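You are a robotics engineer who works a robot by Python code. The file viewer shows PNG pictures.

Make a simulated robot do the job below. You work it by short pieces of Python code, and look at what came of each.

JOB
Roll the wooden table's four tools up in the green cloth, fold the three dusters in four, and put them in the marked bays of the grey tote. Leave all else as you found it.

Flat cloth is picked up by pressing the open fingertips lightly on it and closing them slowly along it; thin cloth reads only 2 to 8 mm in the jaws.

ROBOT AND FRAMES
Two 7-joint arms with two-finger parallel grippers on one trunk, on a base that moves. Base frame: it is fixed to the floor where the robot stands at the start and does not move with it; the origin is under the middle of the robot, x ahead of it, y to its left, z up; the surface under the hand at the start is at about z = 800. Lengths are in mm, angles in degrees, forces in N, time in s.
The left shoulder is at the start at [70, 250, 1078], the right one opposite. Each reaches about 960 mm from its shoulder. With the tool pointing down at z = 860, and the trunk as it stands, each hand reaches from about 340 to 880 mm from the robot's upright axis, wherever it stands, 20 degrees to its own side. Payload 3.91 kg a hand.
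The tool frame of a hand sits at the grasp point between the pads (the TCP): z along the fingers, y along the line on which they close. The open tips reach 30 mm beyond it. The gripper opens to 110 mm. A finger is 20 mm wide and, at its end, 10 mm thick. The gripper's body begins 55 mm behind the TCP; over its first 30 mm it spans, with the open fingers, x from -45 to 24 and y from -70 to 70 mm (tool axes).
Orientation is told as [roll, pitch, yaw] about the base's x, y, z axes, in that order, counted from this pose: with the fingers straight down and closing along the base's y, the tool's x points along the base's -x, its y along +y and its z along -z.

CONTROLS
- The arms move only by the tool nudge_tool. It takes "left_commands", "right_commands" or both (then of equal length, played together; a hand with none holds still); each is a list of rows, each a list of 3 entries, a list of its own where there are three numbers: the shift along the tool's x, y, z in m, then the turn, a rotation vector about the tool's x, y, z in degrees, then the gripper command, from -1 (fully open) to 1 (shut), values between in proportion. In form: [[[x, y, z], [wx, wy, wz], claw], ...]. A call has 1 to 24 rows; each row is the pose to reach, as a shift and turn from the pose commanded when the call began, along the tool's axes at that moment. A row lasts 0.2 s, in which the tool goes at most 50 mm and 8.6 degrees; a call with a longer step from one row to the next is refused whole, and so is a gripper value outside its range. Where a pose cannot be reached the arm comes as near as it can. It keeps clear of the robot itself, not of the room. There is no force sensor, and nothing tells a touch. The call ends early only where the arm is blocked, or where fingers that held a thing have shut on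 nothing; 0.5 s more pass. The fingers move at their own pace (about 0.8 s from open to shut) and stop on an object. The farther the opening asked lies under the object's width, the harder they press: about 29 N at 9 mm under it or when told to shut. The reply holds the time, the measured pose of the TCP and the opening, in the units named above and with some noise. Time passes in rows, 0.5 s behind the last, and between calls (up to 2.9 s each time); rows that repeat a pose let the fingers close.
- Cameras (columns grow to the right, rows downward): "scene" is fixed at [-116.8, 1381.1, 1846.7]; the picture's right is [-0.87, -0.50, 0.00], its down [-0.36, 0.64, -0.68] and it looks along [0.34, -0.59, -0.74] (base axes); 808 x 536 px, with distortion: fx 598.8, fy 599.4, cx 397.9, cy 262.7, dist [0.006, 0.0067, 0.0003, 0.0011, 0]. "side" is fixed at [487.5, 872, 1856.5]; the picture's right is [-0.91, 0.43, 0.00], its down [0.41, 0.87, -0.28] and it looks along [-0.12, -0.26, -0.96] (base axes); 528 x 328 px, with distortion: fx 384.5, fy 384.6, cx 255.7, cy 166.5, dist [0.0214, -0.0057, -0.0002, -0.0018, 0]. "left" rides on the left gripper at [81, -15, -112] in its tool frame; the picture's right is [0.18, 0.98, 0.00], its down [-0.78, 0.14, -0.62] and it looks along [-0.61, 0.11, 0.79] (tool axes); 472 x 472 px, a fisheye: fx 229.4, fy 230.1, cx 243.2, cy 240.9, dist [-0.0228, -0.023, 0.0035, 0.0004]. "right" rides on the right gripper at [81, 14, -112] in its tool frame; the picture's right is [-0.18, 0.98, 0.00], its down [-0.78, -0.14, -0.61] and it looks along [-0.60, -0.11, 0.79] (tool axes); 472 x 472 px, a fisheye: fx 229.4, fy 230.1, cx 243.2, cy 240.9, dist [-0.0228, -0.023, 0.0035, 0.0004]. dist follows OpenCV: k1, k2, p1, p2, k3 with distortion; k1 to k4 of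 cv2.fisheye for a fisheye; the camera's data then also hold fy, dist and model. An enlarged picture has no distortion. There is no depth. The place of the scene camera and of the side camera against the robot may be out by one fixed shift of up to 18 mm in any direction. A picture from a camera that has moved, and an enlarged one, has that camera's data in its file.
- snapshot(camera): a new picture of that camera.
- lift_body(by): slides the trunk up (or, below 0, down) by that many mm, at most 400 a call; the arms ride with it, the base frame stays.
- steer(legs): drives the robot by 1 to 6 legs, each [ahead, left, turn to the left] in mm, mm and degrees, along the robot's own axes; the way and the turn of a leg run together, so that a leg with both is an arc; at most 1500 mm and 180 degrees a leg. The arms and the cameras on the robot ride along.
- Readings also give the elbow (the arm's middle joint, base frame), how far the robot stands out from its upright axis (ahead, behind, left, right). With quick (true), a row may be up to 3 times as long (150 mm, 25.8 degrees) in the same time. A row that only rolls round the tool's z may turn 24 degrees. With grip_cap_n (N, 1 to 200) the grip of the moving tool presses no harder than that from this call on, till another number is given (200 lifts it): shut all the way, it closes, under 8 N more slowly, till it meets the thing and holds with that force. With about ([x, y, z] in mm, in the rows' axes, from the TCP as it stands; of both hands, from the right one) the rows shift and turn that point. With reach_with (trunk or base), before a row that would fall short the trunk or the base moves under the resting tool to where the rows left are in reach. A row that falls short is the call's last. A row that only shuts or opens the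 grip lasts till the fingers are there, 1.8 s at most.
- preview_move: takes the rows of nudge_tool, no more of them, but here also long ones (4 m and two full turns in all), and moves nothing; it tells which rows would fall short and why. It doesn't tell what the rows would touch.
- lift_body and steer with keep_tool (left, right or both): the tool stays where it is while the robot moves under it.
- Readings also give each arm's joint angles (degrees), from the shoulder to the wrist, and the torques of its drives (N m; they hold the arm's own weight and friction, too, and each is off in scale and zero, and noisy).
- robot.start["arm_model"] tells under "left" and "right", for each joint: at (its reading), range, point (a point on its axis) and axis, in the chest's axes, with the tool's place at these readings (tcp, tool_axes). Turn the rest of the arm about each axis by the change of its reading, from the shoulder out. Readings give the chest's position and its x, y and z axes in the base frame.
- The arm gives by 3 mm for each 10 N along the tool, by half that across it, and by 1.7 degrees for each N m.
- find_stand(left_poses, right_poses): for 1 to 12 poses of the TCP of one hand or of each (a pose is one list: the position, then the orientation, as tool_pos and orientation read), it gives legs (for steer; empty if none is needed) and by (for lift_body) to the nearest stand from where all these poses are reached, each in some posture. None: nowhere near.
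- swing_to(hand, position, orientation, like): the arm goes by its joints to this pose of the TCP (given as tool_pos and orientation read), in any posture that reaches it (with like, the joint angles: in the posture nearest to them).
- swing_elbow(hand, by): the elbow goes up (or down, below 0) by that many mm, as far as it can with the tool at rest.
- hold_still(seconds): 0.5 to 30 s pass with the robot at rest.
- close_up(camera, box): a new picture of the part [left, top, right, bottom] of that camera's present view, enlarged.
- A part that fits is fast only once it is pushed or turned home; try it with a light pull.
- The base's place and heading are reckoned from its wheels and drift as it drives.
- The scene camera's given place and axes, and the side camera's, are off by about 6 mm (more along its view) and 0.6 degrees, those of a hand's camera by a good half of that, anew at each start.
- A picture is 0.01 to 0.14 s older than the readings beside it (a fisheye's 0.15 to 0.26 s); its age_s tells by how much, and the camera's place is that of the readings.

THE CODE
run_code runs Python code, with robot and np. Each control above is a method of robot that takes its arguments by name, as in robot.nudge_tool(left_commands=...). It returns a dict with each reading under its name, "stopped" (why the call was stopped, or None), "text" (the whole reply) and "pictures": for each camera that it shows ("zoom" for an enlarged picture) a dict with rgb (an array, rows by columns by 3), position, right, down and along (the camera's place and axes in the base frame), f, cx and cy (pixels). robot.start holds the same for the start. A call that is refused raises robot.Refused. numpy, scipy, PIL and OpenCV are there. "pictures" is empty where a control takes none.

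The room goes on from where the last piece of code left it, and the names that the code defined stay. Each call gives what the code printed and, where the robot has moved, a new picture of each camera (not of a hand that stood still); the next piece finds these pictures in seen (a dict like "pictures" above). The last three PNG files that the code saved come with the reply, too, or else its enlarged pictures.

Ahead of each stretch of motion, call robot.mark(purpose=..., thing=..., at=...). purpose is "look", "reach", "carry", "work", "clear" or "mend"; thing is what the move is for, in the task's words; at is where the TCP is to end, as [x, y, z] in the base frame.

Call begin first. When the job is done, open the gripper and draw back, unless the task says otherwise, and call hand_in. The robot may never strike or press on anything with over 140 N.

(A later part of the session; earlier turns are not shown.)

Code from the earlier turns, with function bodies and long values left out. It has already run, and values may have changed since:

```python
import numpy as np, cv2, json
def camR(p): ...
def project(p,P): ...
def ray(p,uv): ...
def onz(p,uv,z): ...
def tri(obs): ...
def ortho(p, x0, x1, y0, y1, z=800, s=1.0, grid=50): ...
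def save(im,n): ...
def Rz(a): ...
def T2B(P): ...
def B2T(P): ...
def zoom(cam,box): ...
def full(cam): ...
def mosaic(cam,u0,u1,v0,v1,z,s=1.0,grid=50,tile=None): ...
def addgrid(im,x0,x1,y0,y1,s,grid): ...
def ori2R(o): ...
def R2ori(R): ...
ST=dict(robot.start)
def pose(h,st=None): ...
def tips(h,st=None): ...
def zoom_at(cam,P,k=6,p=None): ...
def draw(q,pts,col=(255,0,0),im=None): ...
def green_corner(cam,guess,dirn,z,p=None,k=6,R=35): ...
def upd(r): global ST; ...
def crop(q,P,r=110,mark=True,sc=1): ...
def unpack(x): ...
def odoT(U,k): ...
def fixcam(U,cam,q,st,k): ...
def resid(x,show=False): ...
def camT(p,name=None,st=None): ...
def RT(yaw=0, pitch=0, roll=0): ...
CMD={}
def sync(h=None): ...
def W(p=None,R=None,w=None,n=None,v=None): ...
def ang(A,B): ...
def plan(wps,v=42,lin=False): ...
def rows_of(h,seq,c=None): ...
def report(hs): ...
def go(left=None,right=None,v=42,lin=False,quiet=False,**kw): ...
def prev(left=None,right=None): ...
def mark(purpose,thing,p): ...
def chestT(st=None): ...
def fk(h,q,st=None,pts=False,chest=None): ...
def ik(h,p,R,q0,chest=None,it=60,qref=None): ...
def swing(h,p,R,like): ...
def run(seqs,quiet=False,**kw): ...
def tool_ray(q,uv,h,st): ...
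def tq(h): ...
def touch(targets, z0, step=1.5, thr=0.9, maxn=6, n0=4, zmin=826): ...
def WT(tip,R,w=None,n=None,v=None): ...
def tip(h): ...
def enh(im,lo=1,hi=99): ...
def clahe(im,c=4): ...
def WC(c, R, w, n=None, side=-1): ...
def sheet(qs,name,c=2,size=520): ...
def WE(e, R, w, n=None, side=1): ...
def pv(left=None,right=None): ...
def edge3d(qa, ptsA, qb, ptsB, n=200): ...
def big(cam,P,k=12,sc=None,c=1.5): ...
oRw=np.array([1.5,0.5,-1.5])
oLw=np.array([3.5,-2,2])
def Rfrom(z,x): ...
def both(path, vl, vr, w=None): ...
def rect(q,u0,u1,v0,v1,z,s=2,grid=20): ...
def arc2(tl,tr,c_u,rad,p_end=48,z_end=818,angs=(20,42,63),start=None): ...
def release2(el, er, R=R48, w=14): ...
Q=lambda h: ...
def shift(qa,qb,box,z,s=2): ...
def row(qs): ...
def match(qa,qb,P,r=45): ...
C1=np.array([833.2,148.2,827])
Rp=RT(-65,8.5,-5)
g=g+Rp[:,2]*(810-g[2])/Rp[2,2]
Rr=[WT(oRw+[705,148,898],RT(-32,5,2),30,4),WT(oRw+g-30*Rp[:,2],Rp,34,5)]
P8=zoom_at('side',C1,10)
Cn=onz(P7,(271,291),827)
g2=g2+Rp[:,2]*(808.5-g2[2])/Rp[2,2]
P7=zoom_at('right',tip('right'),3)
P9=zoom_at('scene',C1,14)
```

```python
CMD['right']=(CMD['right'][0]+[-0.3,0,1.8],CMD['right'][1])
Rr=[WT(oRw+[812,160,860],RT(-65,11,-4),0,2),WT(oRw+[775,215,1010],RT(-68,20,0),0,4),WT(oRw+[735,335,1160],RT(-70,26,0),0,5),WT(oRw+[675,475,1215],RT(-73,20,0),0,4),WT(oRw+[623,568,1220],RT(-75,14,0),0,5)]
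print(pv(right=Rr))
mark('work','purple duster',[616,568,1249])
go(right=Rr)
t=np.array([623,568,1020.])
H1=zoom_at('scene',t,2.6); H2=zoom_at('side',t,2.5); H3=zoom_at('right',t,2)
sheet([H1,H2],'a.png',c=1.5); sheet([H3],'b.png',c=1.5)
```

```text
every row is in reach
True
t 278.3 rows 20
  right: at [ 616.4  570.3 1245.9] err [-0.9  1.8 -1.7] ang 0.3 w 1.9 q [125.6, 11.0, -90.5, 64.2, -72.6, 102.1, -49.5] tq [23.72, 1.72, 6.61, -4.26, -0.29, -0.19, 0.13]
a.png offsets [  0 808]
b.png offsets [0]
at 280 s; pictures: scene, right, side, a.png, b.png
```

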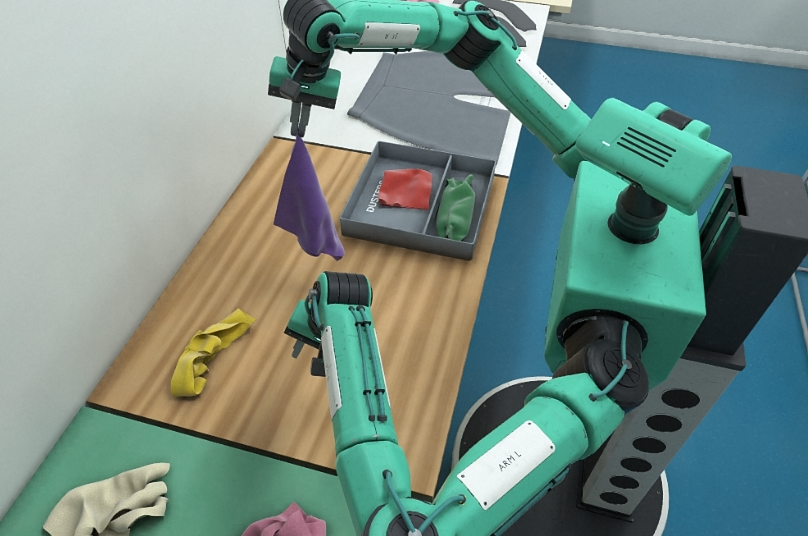

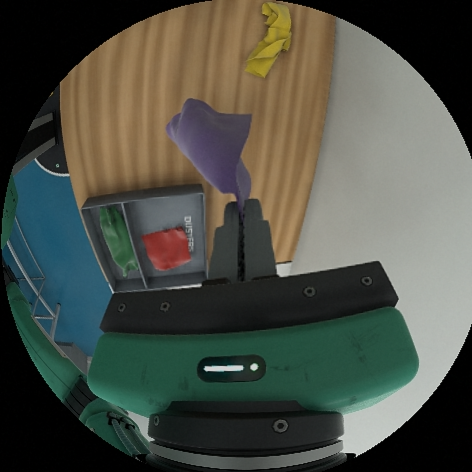

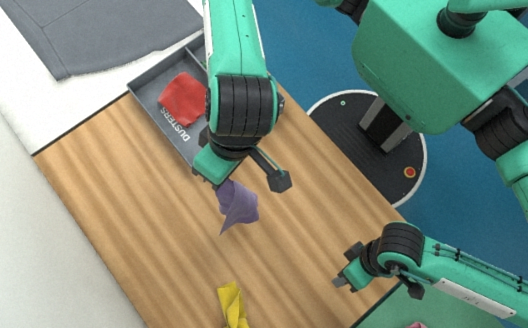

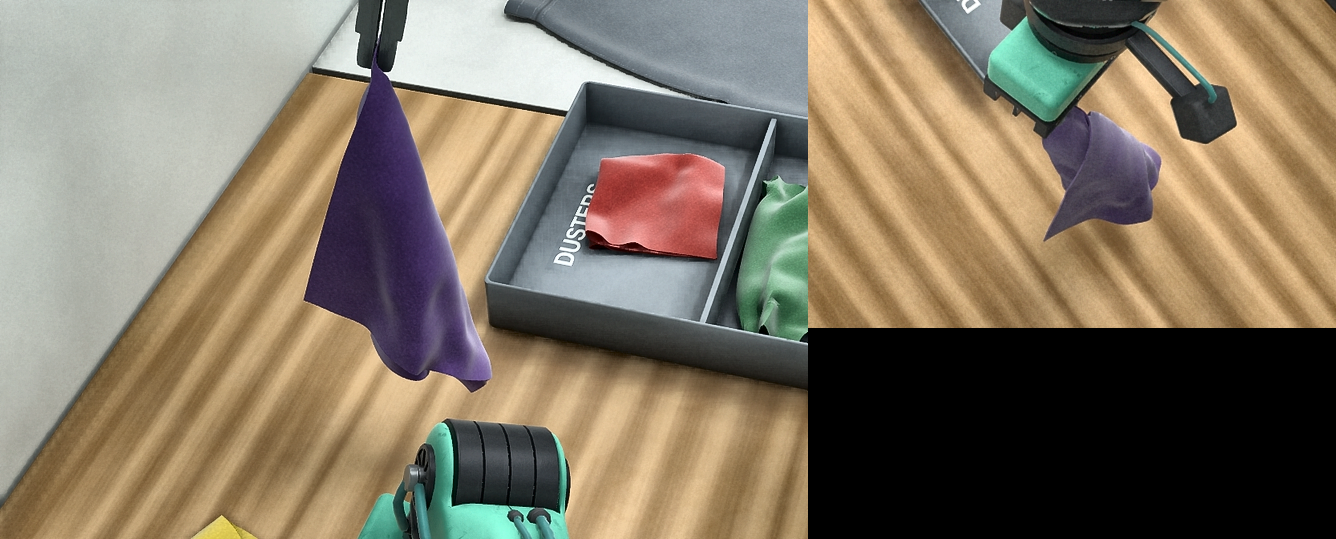

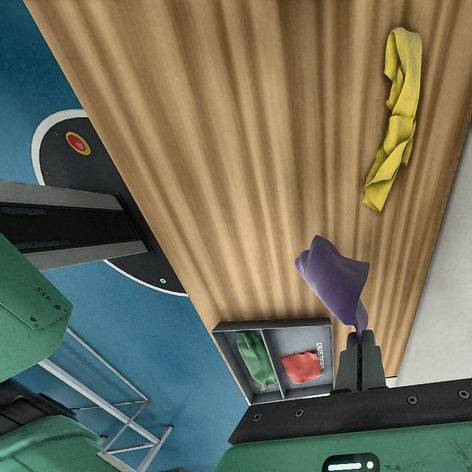

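```python
t=np.array([640,600,990.])
H1=zoom_at('scene',t,5); H2=zoom_at('side',t,6); H3=zoom_at('right',t,6)
sheet([H1,H2],'a.png',c=1.5); sheet([H3],'b.png',c=1.5)
```

```text
a.png offsets [  0 808]
b.png offsets [0]
at 282 s; pictures: a.png, b.png
```

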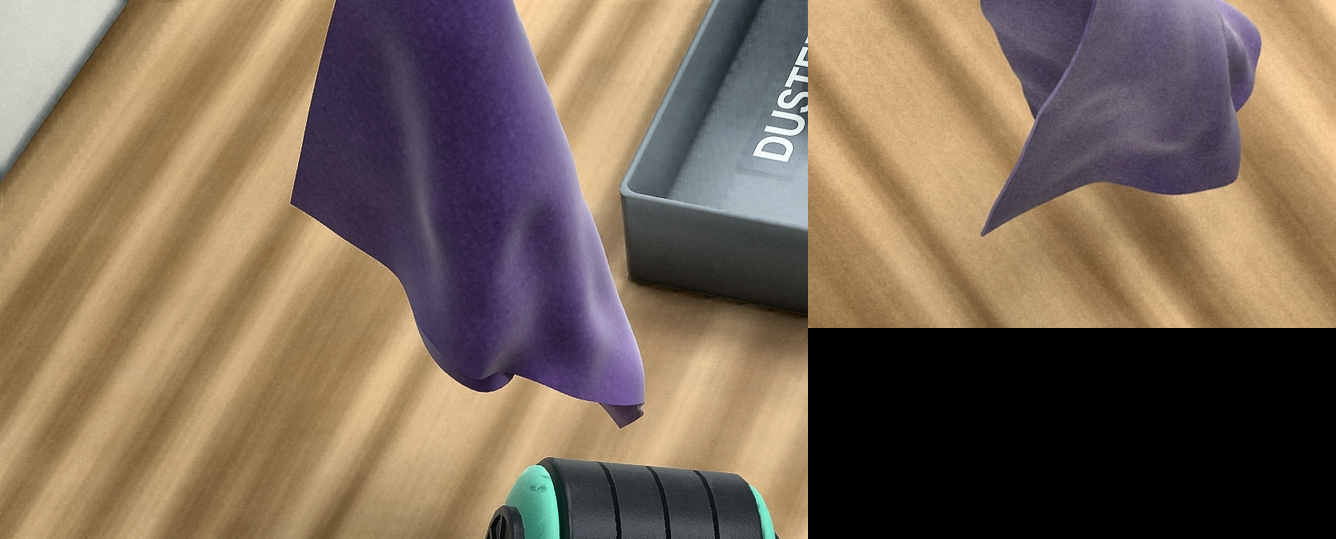

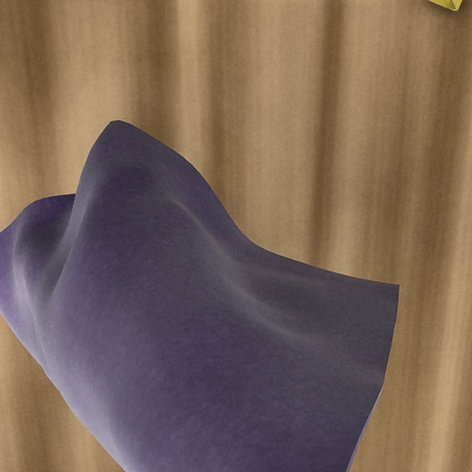

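```python
C2,res=tri([(H1,(291,203)),(H2,(982-808,236)),(H3,(399,285))]); print(C2,res, 'edge len',np.linalg.norm(C2-(tip('right')-oRw)))
up=edge3d(H1,[(298,170),(308,120),(322,55)],H2,np.array([(982,236),(1005,190),(1040,110),(1070,65),(1095,0)])-[808,0]); print(up.round(0))
dn=edge3d(H1,[(320,222),(355,245),(390,268),(410,305),(430,350)],H2,np.array([(982,236),(1020,212),(1060,194),(1105,182),(1170,194),(1235,182)])-[808,0]); print(dn.round(0))
dn2=edge3d(H1,[(320,222),(355,245),(390,268),(410,305)],H3,[(399,285),(340,274),(290,259),(255,243),(210,190),(170,148)]); print(dn2.round(0))
print(Q('left'),ST['left_elbow'])
```

```text
[ 683.16  604.29 1020.35] [0.22423072883108813, 0.8447658066055708, 0.6389738142009191] edge len 211.65073818532142
[[ 678.  604. 1039.]
 [ 669.  604. 1068.]
 [ 658.  603. 1102.]]
[[ 673.  603. 1011.]
 [ 658.  605. 1004.]
 [ 641.  611. 1002.]
 [ 635.  610.  981.]
 [ 625.  619.  967.]]
[[ 671.  606. 1014.]
 [ 656.  608. 1007.]
 [ 640.  612. 1002.]
 [ 629.  621.  994.]]
[110.3  58.3 -98.5 122.5  83.8 -81.8 -25.9] [-35.2, 1195.2, 1141.9]
at 282 s; pictures: none, as the robot has not moved
```

```python
def Rh(az,el=0,up=False):
    z=np.array([np.cos(np.radians(az))*np.cos(np.radians(el)),np.sin(np.radians(az))*np.cos(np.radians(el)),np.sin(np.radians(el))])
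    x=np.array([0,0,1. if up else -1.]); x=x-z*(x@z); x/=np.linalg.norm(x)
    return np.c_[x,np.cross(z,x),z]
for az in (-70,-90,-105,-120):
  for P in ([560,690,1022],[540,610,1022]):
    R=Rh(az); q,e,a,el=ik('left',np.array(P,float)-30*R[:,2],R,Q('left')); print(az,P,q.round(0),round(e,1),round(a,1),el.round(0))
for yw in (0,15,30):
  for pt in (5,10,14):
    R=RT(yw,pt); q,e,a,el=ik('right',np.array([570,560,1220.])-30*R[:,2],R,Q('right')); print(yw,pt,q.round(0),round(e,1),round(a,1),el.round(0))
```

```text
-70 [560, 690, 1022] [ 41.  47. -33. 115. 112. -35. -40.] 0.0 0.0 [ 238. 1124.  866.]
-70 [540, 610, 1022] [ 58.  48. -58. 120. 100. -17. -24.] 0.0 0.0 [ 284. 1125.  926.]
-90 [560, 690, 1022] [ 41.  32. -21. 101. 121. -67. -51.] 0.0 0.0 [ 281. 1043.  818.]
-90 [540, 610, 1022] [ 43.  29. -30. 106. 115. -57. -47.] 0.0 0.0 [ 298. 1025.  820.]
-105 [560, 690, 1022] [ 46.  26. -21.  89. 127. -84. -56.] 0.0 0.0 [ 319. 1008.  829.]
-105 [540, 610, 1022] [ 46.  21. -26.  94. 122. -76. -53.] 0.0 0.0 [328. 977. 819.]
-120 [560, 690, 1022] [ 54.  23. -26.  77. 134. -98. -61.] 0.0 0.0 [354. 984. 859.]
-120 [540, 610, 1022] [ 52.  17. -29.  82. 130. -91. -59.] 0.0 0.0 [360. 946. 844.]
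0 5 [ 132.   12.  -99.   67.  -57.  103. -124.] 0.0 0.0 [ 347.  272. 1326.]
0 10 [ 132.   14.  -98.   72.  -61.  100. -122.] 0.0 0.0 [ 344.  260. 1327.]
0 14 [ 132.   15.  -97.   75.  -64.   98. -120.] 0.0 0.0 [ 341.  252. 1327.]
15 5 [ 131.   13.  -97.   67.  -58.  104. -138.] 0.0 0.0 [ 352.  271. 1320.]
15 10 [ 131.   14.  -96.   72.  -62.  101. -136.] 0.0 0.0 [ 348.  260. 1321.]
15 14 [ 131.   15.  -95.   75.  -65.   99. -134.] 0.0 0.0 [ 345.  251. 1322.]
30 5 [ 129.   13.  -94.   67.  -60.  106. -152.] 0.0 0.0 [ 358.  270. 1312.]
30 10 [ 130.   14.  -93.   72.  -64.  103. -150.] 0.0 0.0 [ 354.  259. 1314.]
30 14 [ 130.   16.  -93.   75.  -67.  100. -149.] 0.0 0.0 [ 351.  250. 1316.]
at 282 s; pictures: none, as the robot has not moved
```

```python
def simpath(h,wps,q0=None):
    seq=plan({h:wps})[h]; q=Q(h) if q0 is None else q0
    for i,(p,R,w) in enumerate(seq):
        q,e,a,el=ik(h,p,R,q,it=25,qref=q)
        if i%3==2 or i==len(seq)-1: print(i,p.round(0),q.round(0),round(e,1),el.round(0))
    return q
Rg=Rh(-105)
Lw=[WT(oLw+[572,715,1024],Rg,34)]
simpath('left',Lw)
Rw=[WT(oRw+[570,560,1220],RT(5,10),0)]
r=prev(Lw,Rw); print(r['text'])
```

```text
2 [533. 821. 991.] [104.  60. -92. 113. 103. -69. -41.] 0.0 [ 251. 1175. 1117.]
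5 [ 550.  794. 1003.] [ 95.  59. -86. 104. 126. -64. -58.] 0.0 [ 263. 1172. 1085.]
8 [ 566.  768. 1014.] [ 83.  55. -77.  94. 147. -65. -73.] 0.0 [ 288. 1154. 1042.]
11 [ 583.  742. 1026.] [ 72.  47. -68.  85. 164. -71. -82.] 0.4 [ 318. 1117.  983.]
every row is in reach
every row is in reach
at 282 s; pictures: scene, side
```

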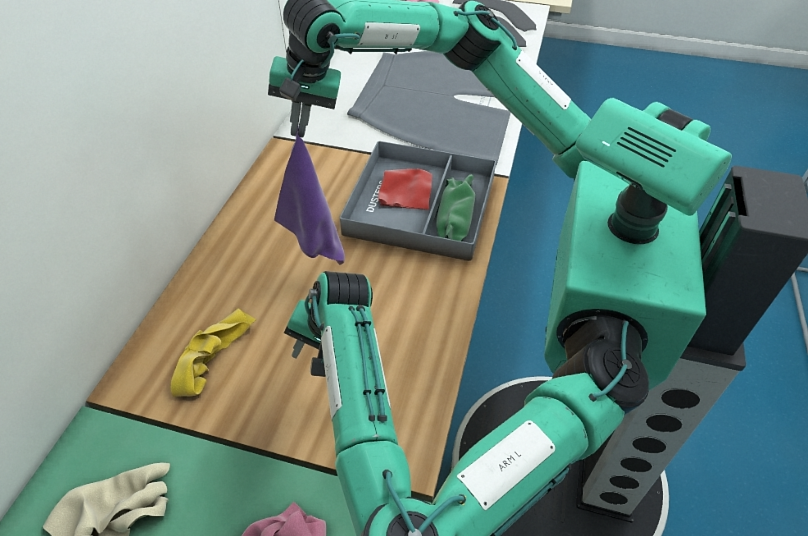

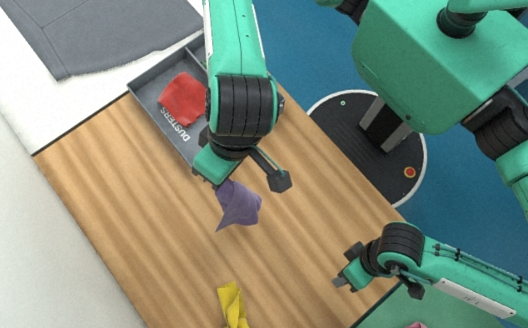

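```python
Rg=Rh(-90,-10)
Lw=[WT(oLw+[550,705,1036],Rg,34,13)]
Rw=[WT(oRw+[585,560,1220],RT(20,9),0,13)]
simpath('left',Lw); print(pv(Lw,Rw))
mark('reach','purple duster',[550,735,1041])
go(Lw,Rw)
```

```text
2 [525. 821. 994.] [106.  60. -93. 117.  98. -71. -33.] 0.0 [ 249. 1176. 1124.]
5 [ 533.  794. 1009.] [100.  61. -89. 112. 113. -61. -42.] 0.0 [ 248. 1179. 1103.]
8 [ 542.  768. 1024.] [ 92.  61. -82. 107. 130. -54. -53.] 0.0 [ 255. 1177. 1075.]
11 [ 551.  741. 1038.] [ 81.  58. -74. 103. 148. -50. -65.] 0.0 [ 271. 1165. 1035.]
12 [ 554.  733. 1043.] [ 77.  56. -71. 102. 153. -50. -69.] 0.0 [ 277. 1159. 1019.]
every row is in reach
True
t 285.3 rows 13
  left: at [ 552.2  732.9 1044.1] err [-1.3  0.3  0.9] ang 0.1 w 34.2 q [74.1, 55.7, -66.8, 103.2, 149.6, -50.0, -65.8] tq [22.08, 1.78, 11.5, 2.47, 0.68, 0.48, 0.06]
  right: at [ 581.   561.5 1247. ] err [-0.8  1.  -1.1] ang 0.3 w 1.9 q [127.2, 13.3, -91.0, 68.5, -66.3, 104.9, -141.3] tq [22.7, 0.56, 7.16, -4.34, -0.2, -0.03, 0.09]
at 286 s; pictures: scene, right, left, side
```

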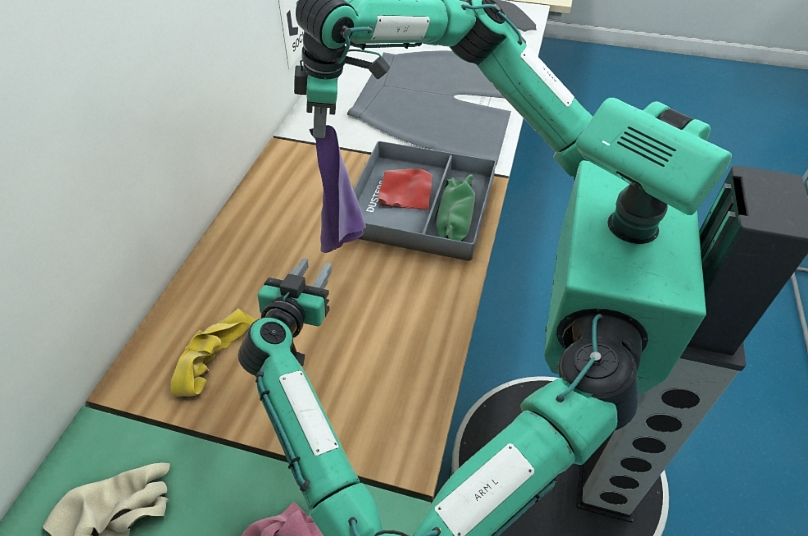

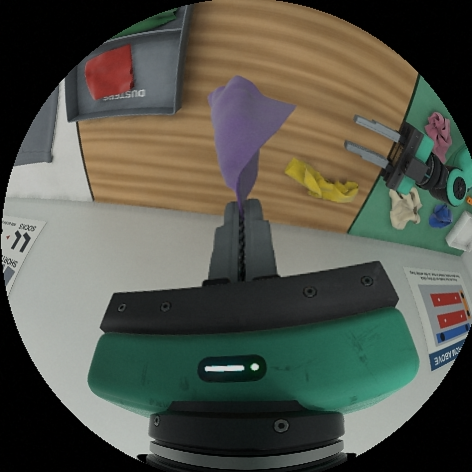

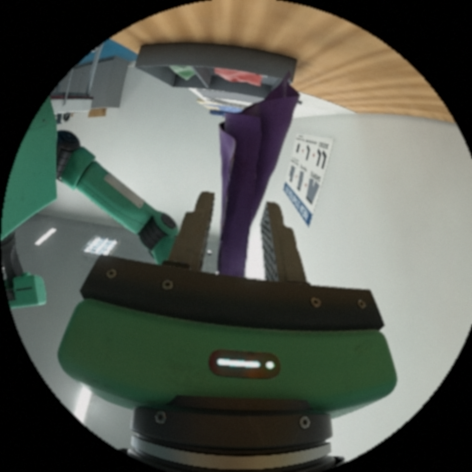

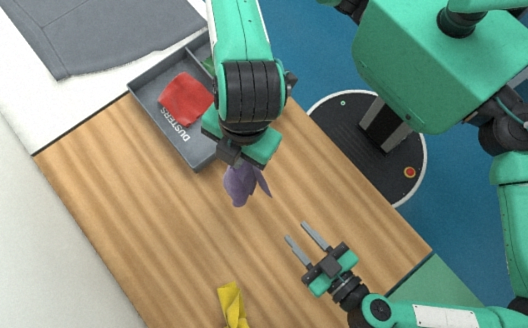

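```python
t=np.array([555,615,1015.])
H1=zoom_at('scene',t,5); H2=zoom_at('side',t,6); H3=zoom_at('right',t,5); H4=zoom_at('left',t,2.5)
sheet([H1,H2],'a.png',c=1.5); sheet([H3,H4],'b.png',c=1.5)
```

```text
a.png offsets [  0 808]
b.png offsets [  0 472]
at 287 s; pictures: a.png, b.png
```

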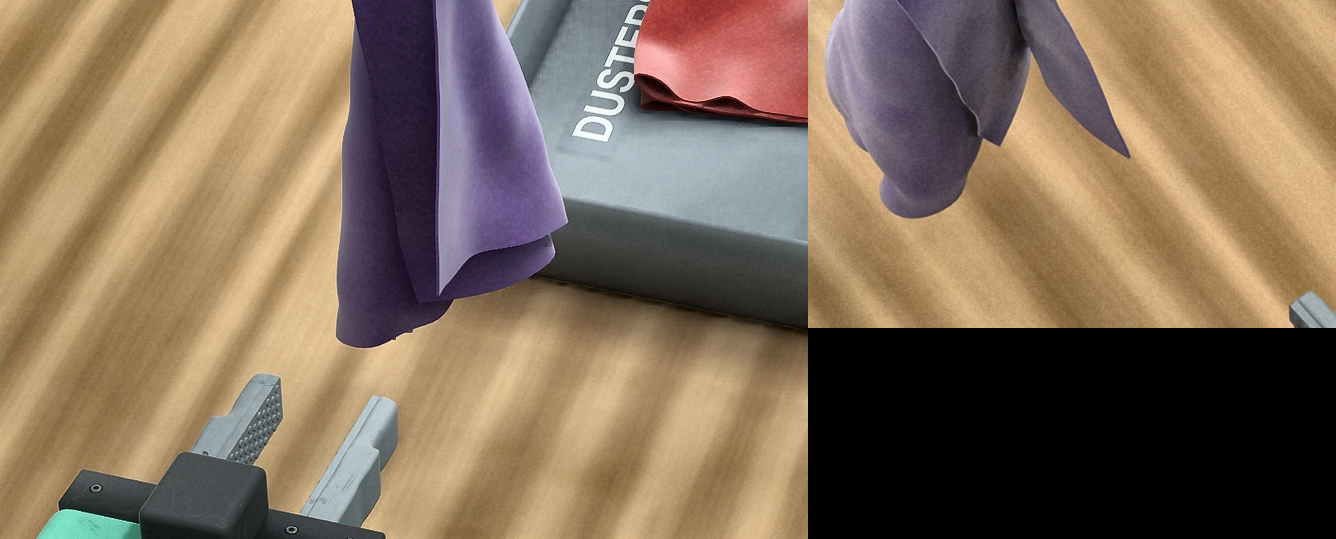

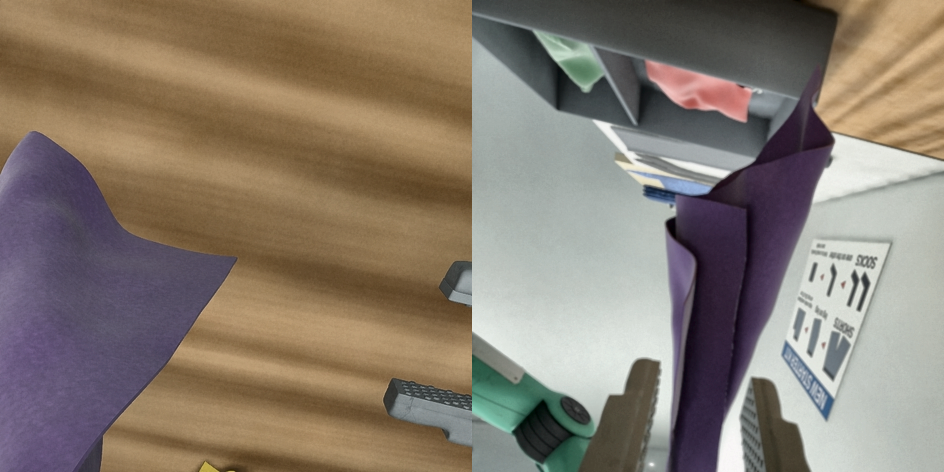

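```python
C2,res=tri([(H1,(440,294)),(H2,(1130-808,158)),(H3,(237,258)),(H4,(696-472,260))]); print(C2,res)
C4,res=tri([(H1,(418,301)),(H2,(1001-808,146)),(H4,(747-472,208))]); print(C4,res)
print(edge3d(H3,[(215,295),(185,335),(150,380)],H1,[(440,294),(437,200),(438,100),(436,0)]).round(0))
print(edge3d(H3,[(200,252),(165,243),(125,229)],H1,[(440,294),(455,270),(480,253),(520,238),(567,222)]).round(0))
H1b=zoom_at('scene',t,5); H2b=zoom_at('side',t,6); H3b=zoom_at('right',t,5); H4b=zoom_at('left',t,2.5)
sheet([H1b,H2b],'a.png',c=1.5); sheet([H3b,H4b],'b.png',c=1.5)
```

```text
[ 540.55  622.28 1004.01] [7.400347934572581, 4.935858280274765, 5.475721159874716, 8.0979340418623]
[566.84 583.19 966.01] [1.4274466534174954, 1.5824758166791746, 2.710814166551323]
[[ 540.  607. 1077.]
 [ 543.  592. 1119.]
 [ 550.  583. 1129.]]
[[ 542.  611. 1007.]
 [ 542.  596. 1003.]
 [ 541.  579.  993.]]
a.png offsets [  0 808]
b.png offsets [  0 472]
at 287 s; pictures: a.png, b.png
```

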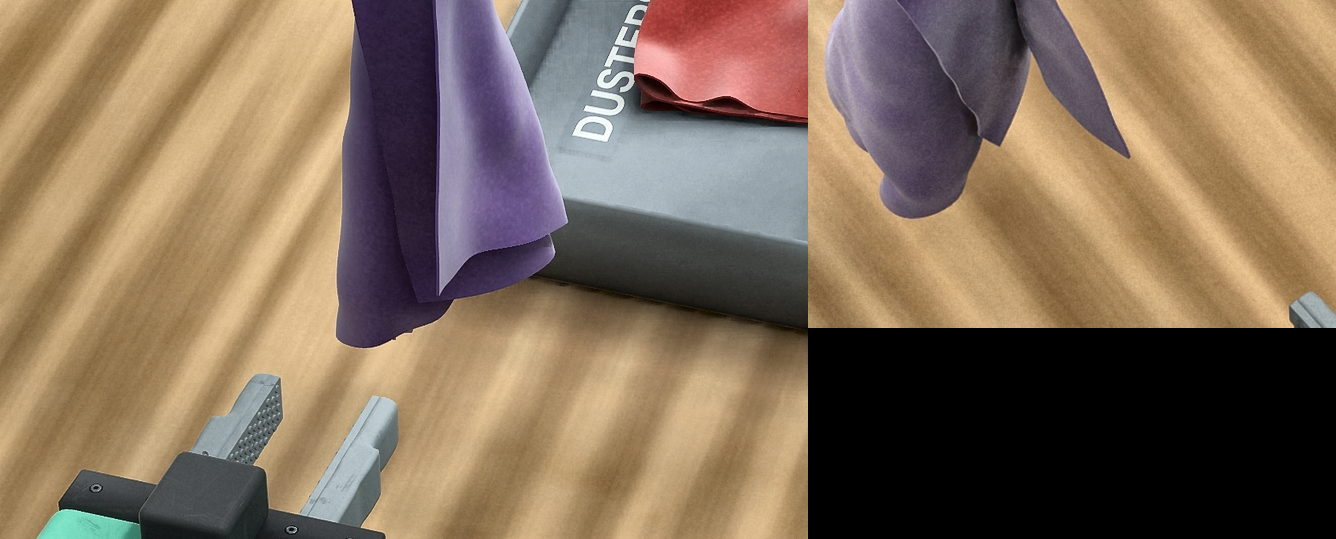

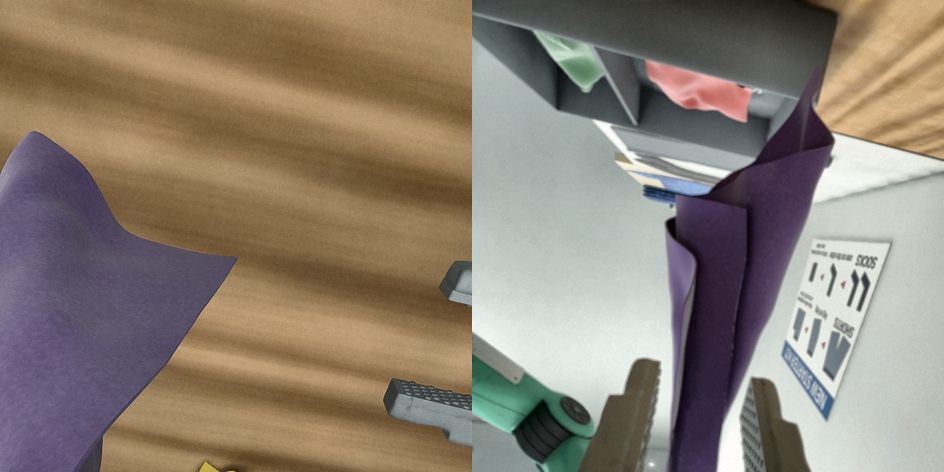

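```python
C2,res=tri([(H1,(440,294)),(H2,(1130-808,158)),(H3,(237,258))]); print(C2,res,project(H4,C2), np.linalg.norm(C2-(tip('right')-oRw)),np.linalg.norm(C4-(tip('right')-oRw)))
H5=zoom_at('left',C2,5); H6=zoom_at('scene',tip('right')-oRw,12)
im=clahe(H5['rgb'],2).copy(); uv=project(H5,C2); cv2.circle(im,(int(uv[0]),int(uv[1])),4,(255,255,0),1)
save(np.hstack([np.pad(im,((0,67),(0,0),(0,0))),clahe(H6['rgb'],1.5)]),'a.png')
print(onz(H2,(1293-808,300),1040), tips('left'))
```

```text
[ 538.19  624.53 1017.69] [0.6537932157387674, 0.2730361485538591, 0.9016366392095286] [206.88 299.44] 217.452542614455 255.69422229717296
[ 529.4   702.34 1040.  ] [[ 535.14  701.57 1048.71]
 [ 535.17  705.04 1029.01]
 [ 525.14  701.56 1048.69]
 [ 525.17  705.03 1028.99]
 [ 569.34  701.63 1048.77]
 [ 569.37  705.1  1029.07]
 [ 579.34  701.64 1048.79]
 [ 579.37  705.11 1029.09]]
at 287 s; pictures: a.png
```

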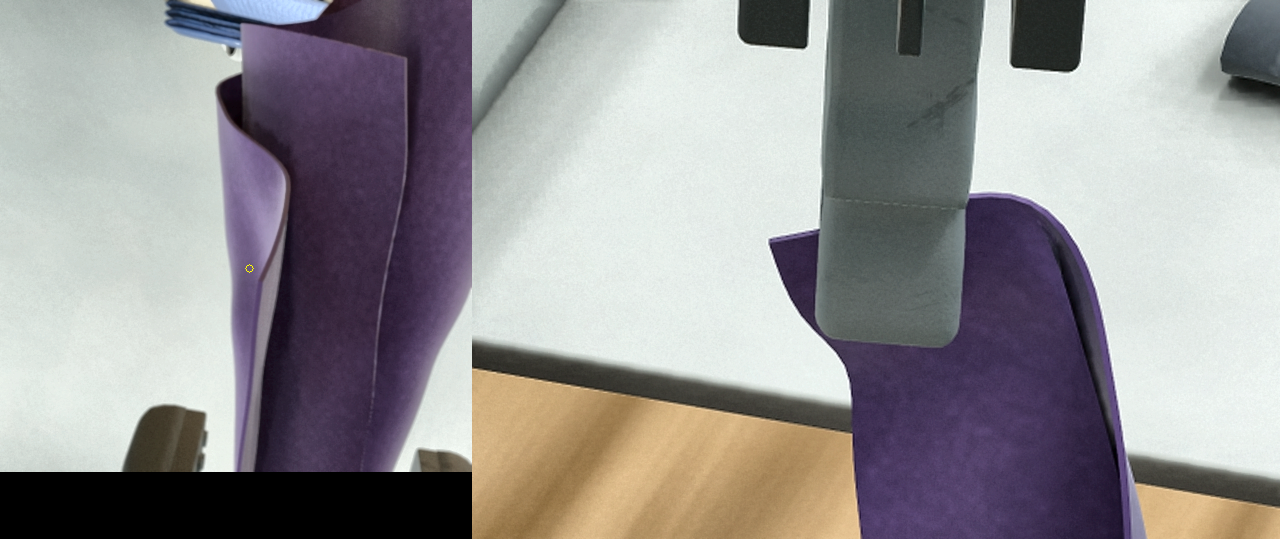

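```python
gl=C2+[2,0,0]+16*Rg[:,2]-6*Rg[:,0]; print(gl)
mark('reach','purple duster',gl-30*Rg[:,2])
go(left=[WT(oLw+gl-45*Rg[:,2],Rg,30,2),WT(oLw+gl,Rg,28,3)])
H5=zoom_at('left',gl,3); H3=zoom_at('right',gl,6); H2=zoom_at('side',gl,8)
sheet([H5,H3,H2],'a.png',c=1.5)
```

```text
[ 540.19  607.73 1020.82]
t 289.4 rows 5
  left: at [ 542.2  636.1 1028. ] err [-1.5  0.9 -0. ] ang 0.2 w 28.1 q [73.9, 46.3, -69.2, 106.4, 139.8, -39.5, -57.6] tq [22.21, 2.16, 12.1, 2.88, 0.67, 0.54, 0.04]
a.png offsets [  0 472 944]
at 290 s; pictures: scene, left, side, a.png
```

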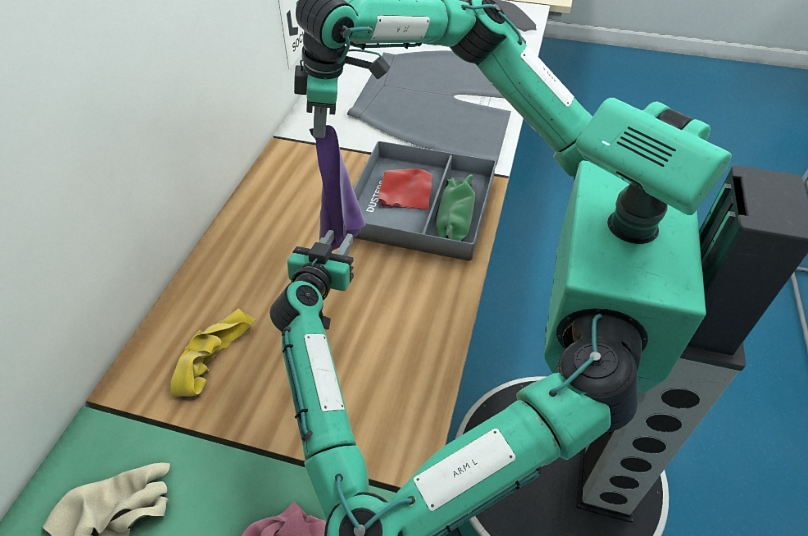

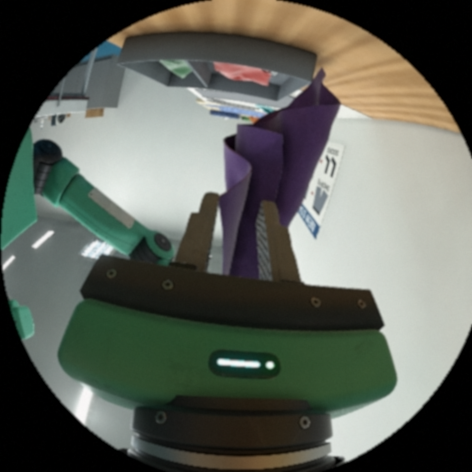

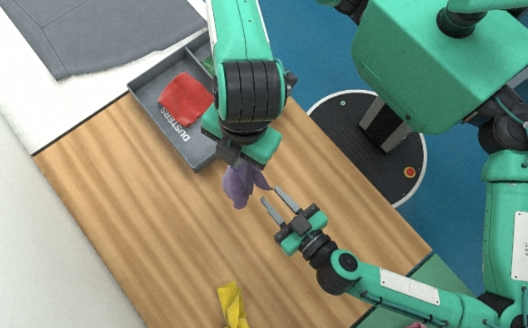

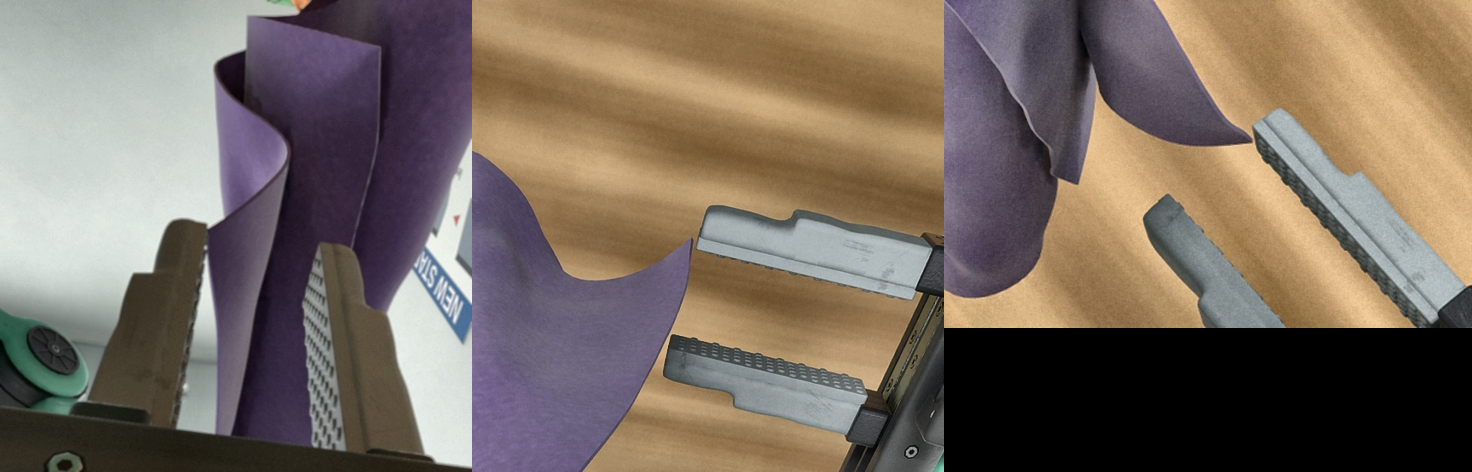

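```python
H5=zoom_at('left',gl,3); H3=zoom_at('right',gl,6); H2=zoom_at('side',gl,8); H1=zoom_at('scene',gl,10)
sheet([H5,H3,H2],'a.png',c=1.5); sheet([H1],'b.png',c=1.5)
```

```text
a.png offsets [  0 472 944]
b.png offsets [0]
at 290 s; pictures: a.png, b.png
```

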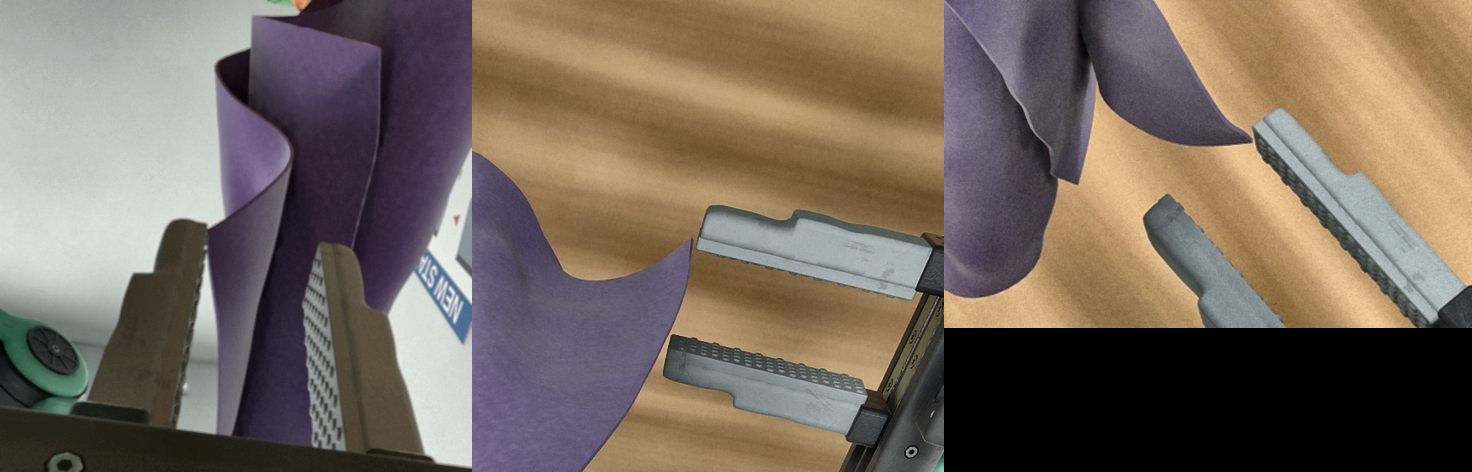

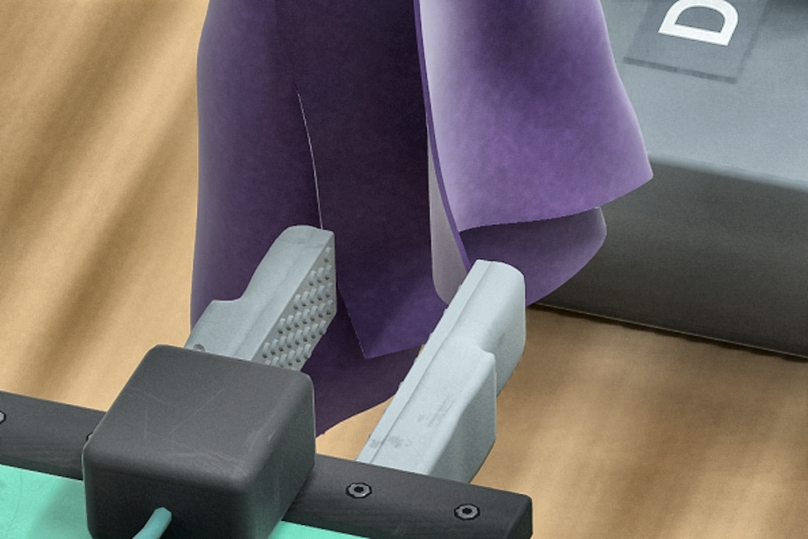

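```python
mark('mend','purple duster',gl-42*Rg[:,2])
go(left=[WT(oLw+gl-12*Rg[:,2]+[-6,0,0],Rg,48,3)])
H5=zoom_at('left',gl,3); H3=zoom_at('right',gl,6); H2=zoom_at('side',gl,8)
sheet([H5,H3,H2],'a.png',c=1.5)
```

```text
t 291.1 rows 3
  left: at [ 536.5  648.7 1030.5] err [-1.2  1.6  0.4] ang 0.1 w 48.3 q [73.2, 48.1, -68.1, 107.6, 140.2, -40.2, -57.9] tq [22.1, 1.94, 11.45, 2.29, 0.74, 0.45, 0.01]
a.png offsets [  0 472 944]
at 293 s; pictures: scene, left, side, a.png
```

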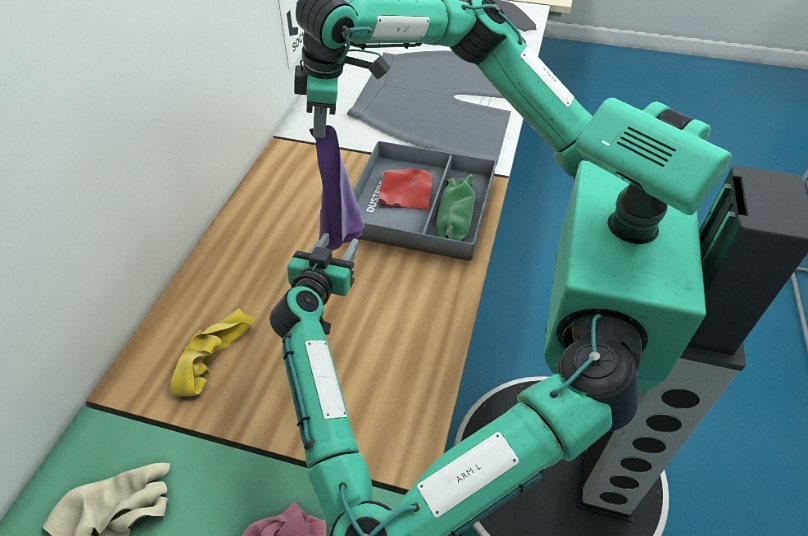

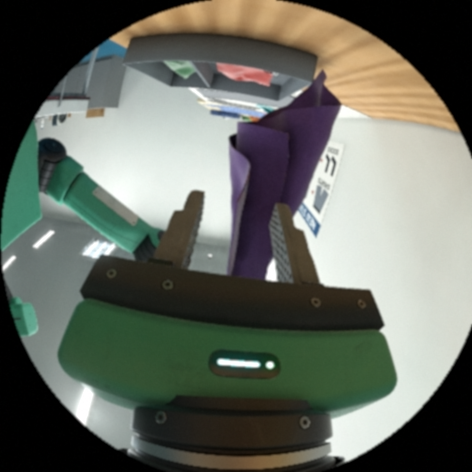

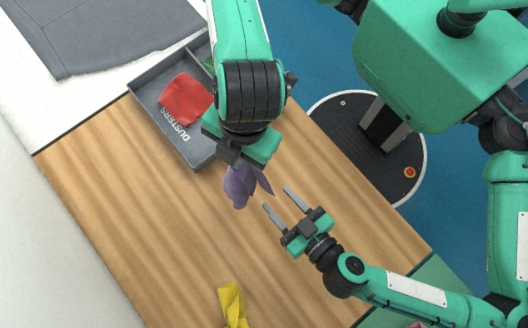

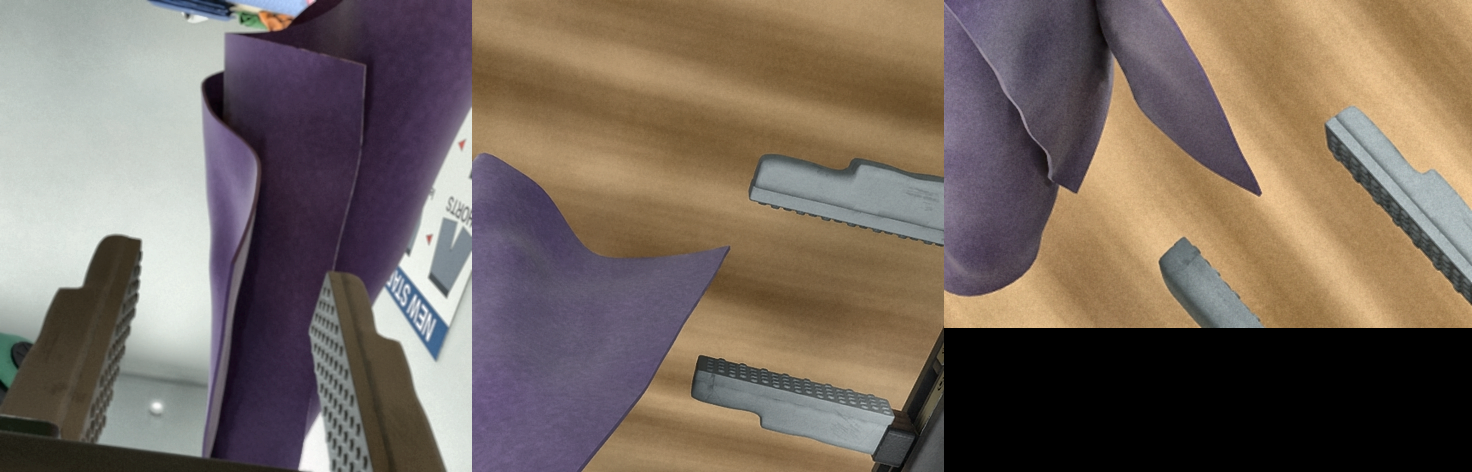

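```python
C2,res=tri([(H5,(231,262)),(H3,(730-472,247)),(H2,(1261-944,195))]); print(C2,res)
C2b,res=tri([(H3,(730-472,247)),(H2,(1261-944,195))]); print(C2b,res,project(H5,C2b))
print('near finger top inner tip',tri([(H3,(752-472,188)),(H2,(1326-944,124))]), tips('left')[0]-oLw)
print('near finger bottom inner tip',tri([(H5,(140,239)),(H2,(1328-944,146))]), tips('left')[1]-oLw)
```

```text
[ 532.18  622.43 1015.45] [5.290551739857339, 5.9714962692945885, 0.9252007955379331]
[ 529.33  622.44 1006.63] [2.656227046247655, 2.656227046247638] [205.93 219.08]
near finger top inner tip (array([ 508.81,  619.91, 1029.99]), [0.37176132472062007, 0.3717613247206706]) [ 508.87  619.37 1033.18]
near finger bottom inner tip (array([ 511.62,  622.5 , 1014.95]), [2.0635215990474527, 2.0635215990475113]) [ 508.87  622.81 1013.48]
at 293 s; pictures: none, as the robot has not moved
```

```python
H5=zoom_at('left',gl,3); H3=zoom_at('right',gl,6); H2=zoom_at('side',gl,8); H1=zoom_at('scene',gl,10)
sheet([H5,H3,H2],'a.png',c=1.5); sheet([H1],'b.png',c=1.5)
```

```text
a.png offsets [  0 472 944]
b.png offsets [0]
at 293 s; pictures: a.png, b.png
```

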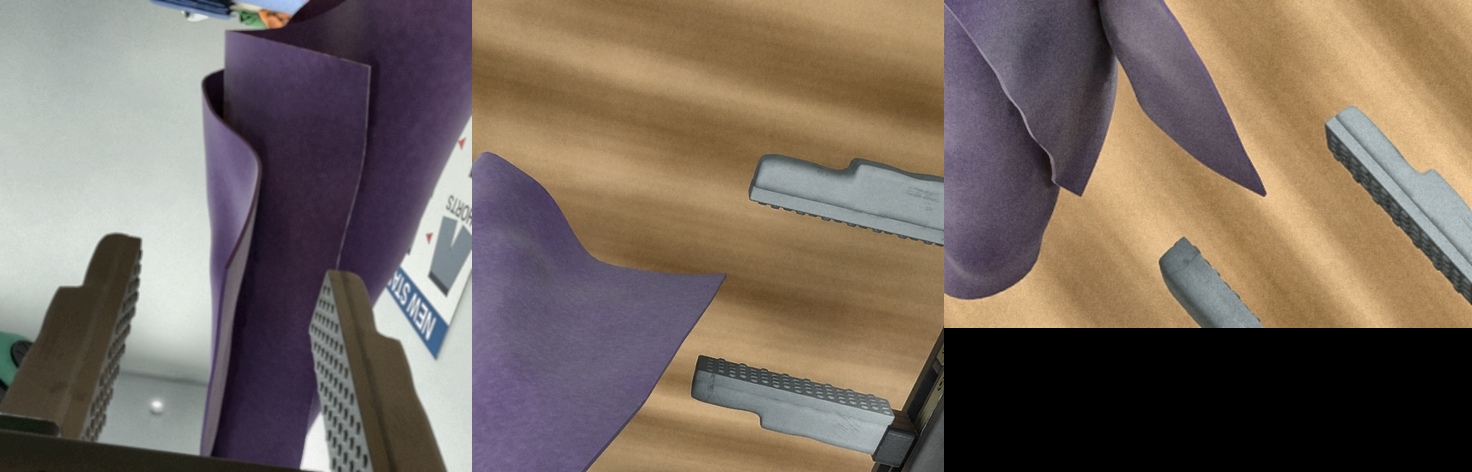

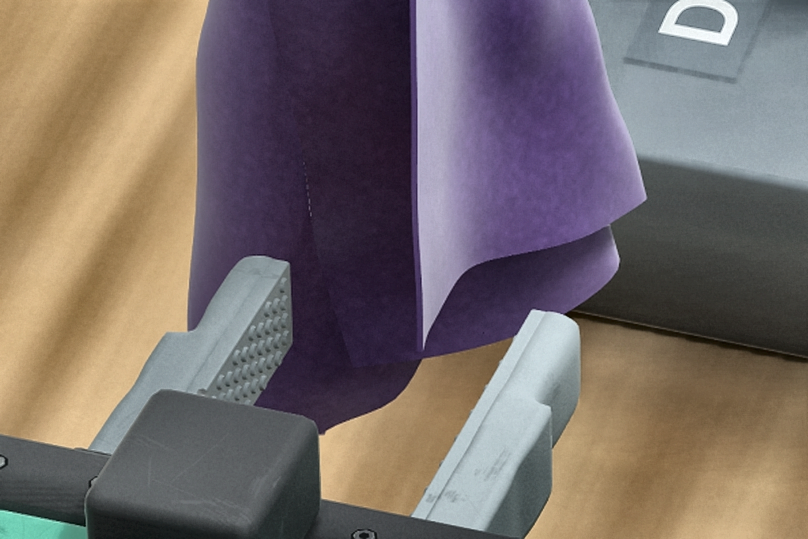

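```python
C2,res=tri([(H5,(227,266)),(H3,(726-472,275)),(H2,(1266-944,196)),(H1,(421,351))]); print(C2,res)
gl=C2+[0,0,0]+17*Rg[:,2]-6*Rg[:,0]+[0,0,1.5]; print(gl)
mark('reach','purple duster',gl-30*Rg[:,2])
go(left=[WT(oLw+gl,Rg,44,2),W(None,None,6,3),W(None,None,0,1)],lin=True)
H5=zoom_at('left',gl,3); H3=zoom_at('right',gl,6); H2=zoom_at('side',gl,8)
sheet([H5,H3,H2],'a.png',c=1.5)
```

```text
[ 533.88  623.44 1017.49] [2.652466227414404, 0.08984638014881847, 1.48184837773294, 1.2217264374984609]
[ 533.88  605.66 1021.94]
t 295.1 rows 6
  left: at [ 536.5  634.5 1029.4] err [-0.8  1.3  0.2] ang 0.3 w 1.9 q [74.1, 46.6, -69.6, 107.5, 139.6, -38.6, -57.5] tq [21.85, 1.07, 12.24, 2.36, 0.59, 0.45, 0.04]
a.png offsets [  0 472 944]
at 295 s; pictures: scene, left, side, a.png
```

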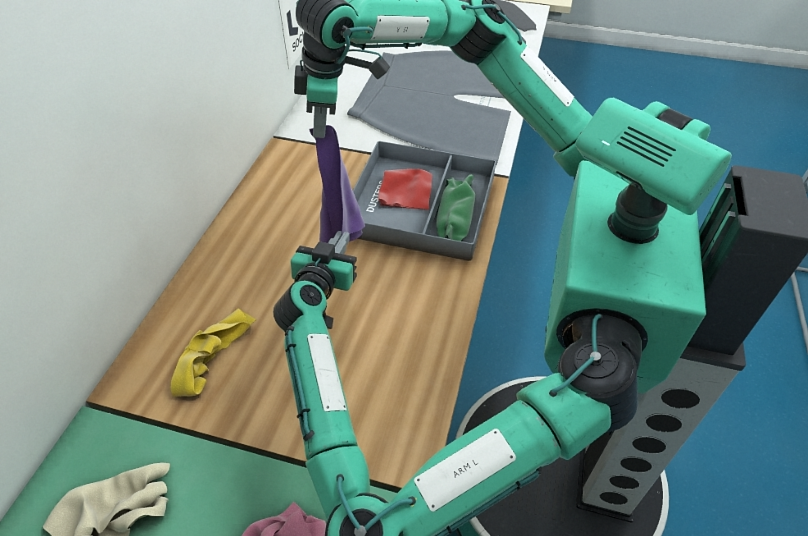

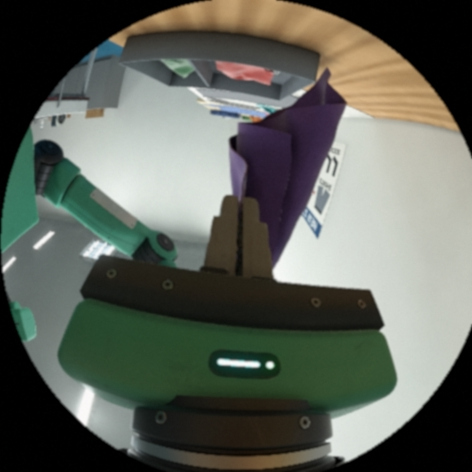

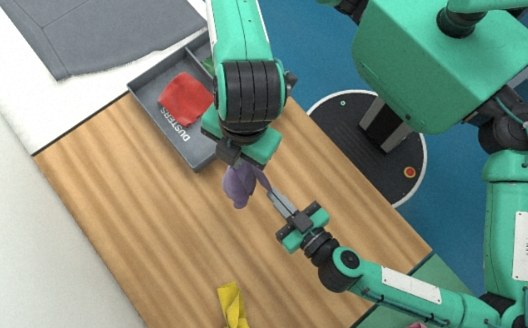

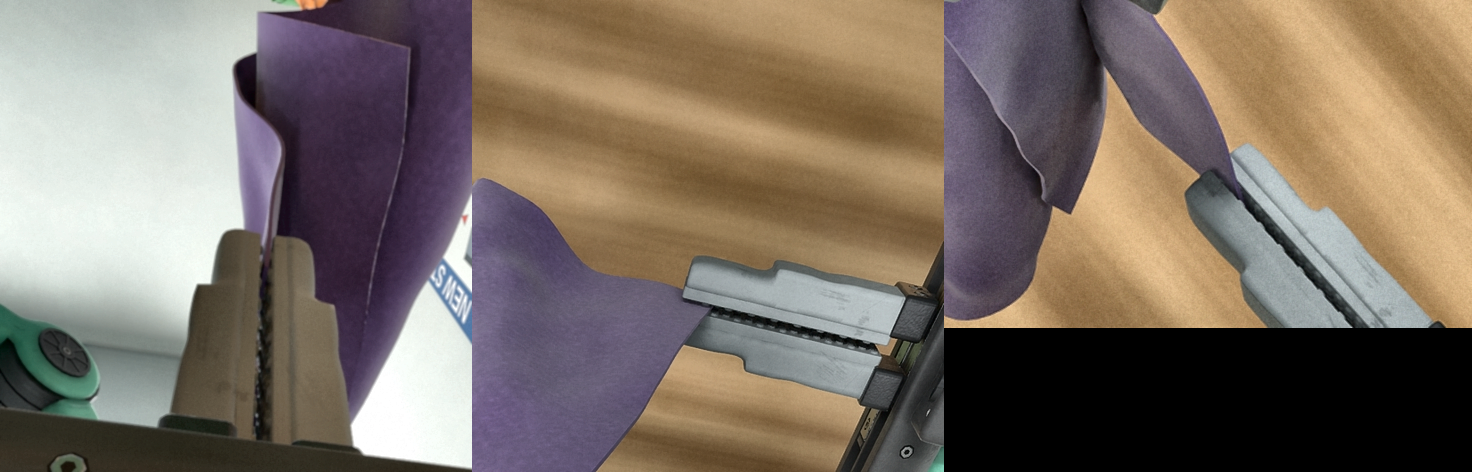

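```python
R90=RT(-90,0)
Lw=[WT(oLw+[520,735,1080],R90,0,14)]
Rw=[WT(oRw+[520,490,1080],R90,0,14)]
simpath('left',Lw); print(pv(Lw,Rw))
mark('work','purple duster',[520,612,1110])
go(Lw,Rw)
sheet([zoom_at('side',[520,612,940],3),zoom_at('scene',[520,612,940],3)],'a.png',c=1.5)
sheet([zoom_at('left',tip('left'),2.5),zoom_at('right',tip('right'),2.5)],'b.png',c=1.5)
```

```text
2 [ 534.  655. 1047.] [ 88.  48. -78. 106. 131. -49. -43.] 0.0 [ 326. 1121. 1063.]
5 [ 531.  676. 1065.] [100.  46. -83. 104. 125. -63. -34.] 0.0 [ 330. 1113. 1118.]
8 [ 528.  697. 1082.] [109.  42. -87. 101. 121. -77. -29.] 0.0 [ 335. 1093. 1166.]
11 [ 525.  719. 1100.] [116.  38. -91.  98. 118. -91. -27.] 0.0 [ 339. 1067. 1208.]
13 [ 524.  733. 1112.] [120.  34. -94.  96. 116. -99. -27.] 0.0 [ 341. 1048. 1233.]
every row is in reach
True
t 298.7 rows 14
  left: at [ 522.4  734.2 1112.7] err [-1.1  1.2  0.7] ang 0.3 w 1.9 q [120.2, 34.7, -94.5, 97.1, 116.3, -99.2, -26.7] tq [23.39, -3.01, 10.52, -2.24, 0.12, 0.03, 0.1]
  right: at [ 520.5  490.7 1107. ] err [-1.   0.2 -1.5] ang 0.2 w 1.9 q [131.0, 27.6, -109.5, 96.3, -54.8, 88.2, -27.5] tq [21.22, -2.64, 7.88, -5.59, -0.04, 0.1, 0.07]
a.png offsets [  0 528]
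b.png offsets [  0 472]
at 301 s; pictures: scene, right, left, side, a.png, b.png
```

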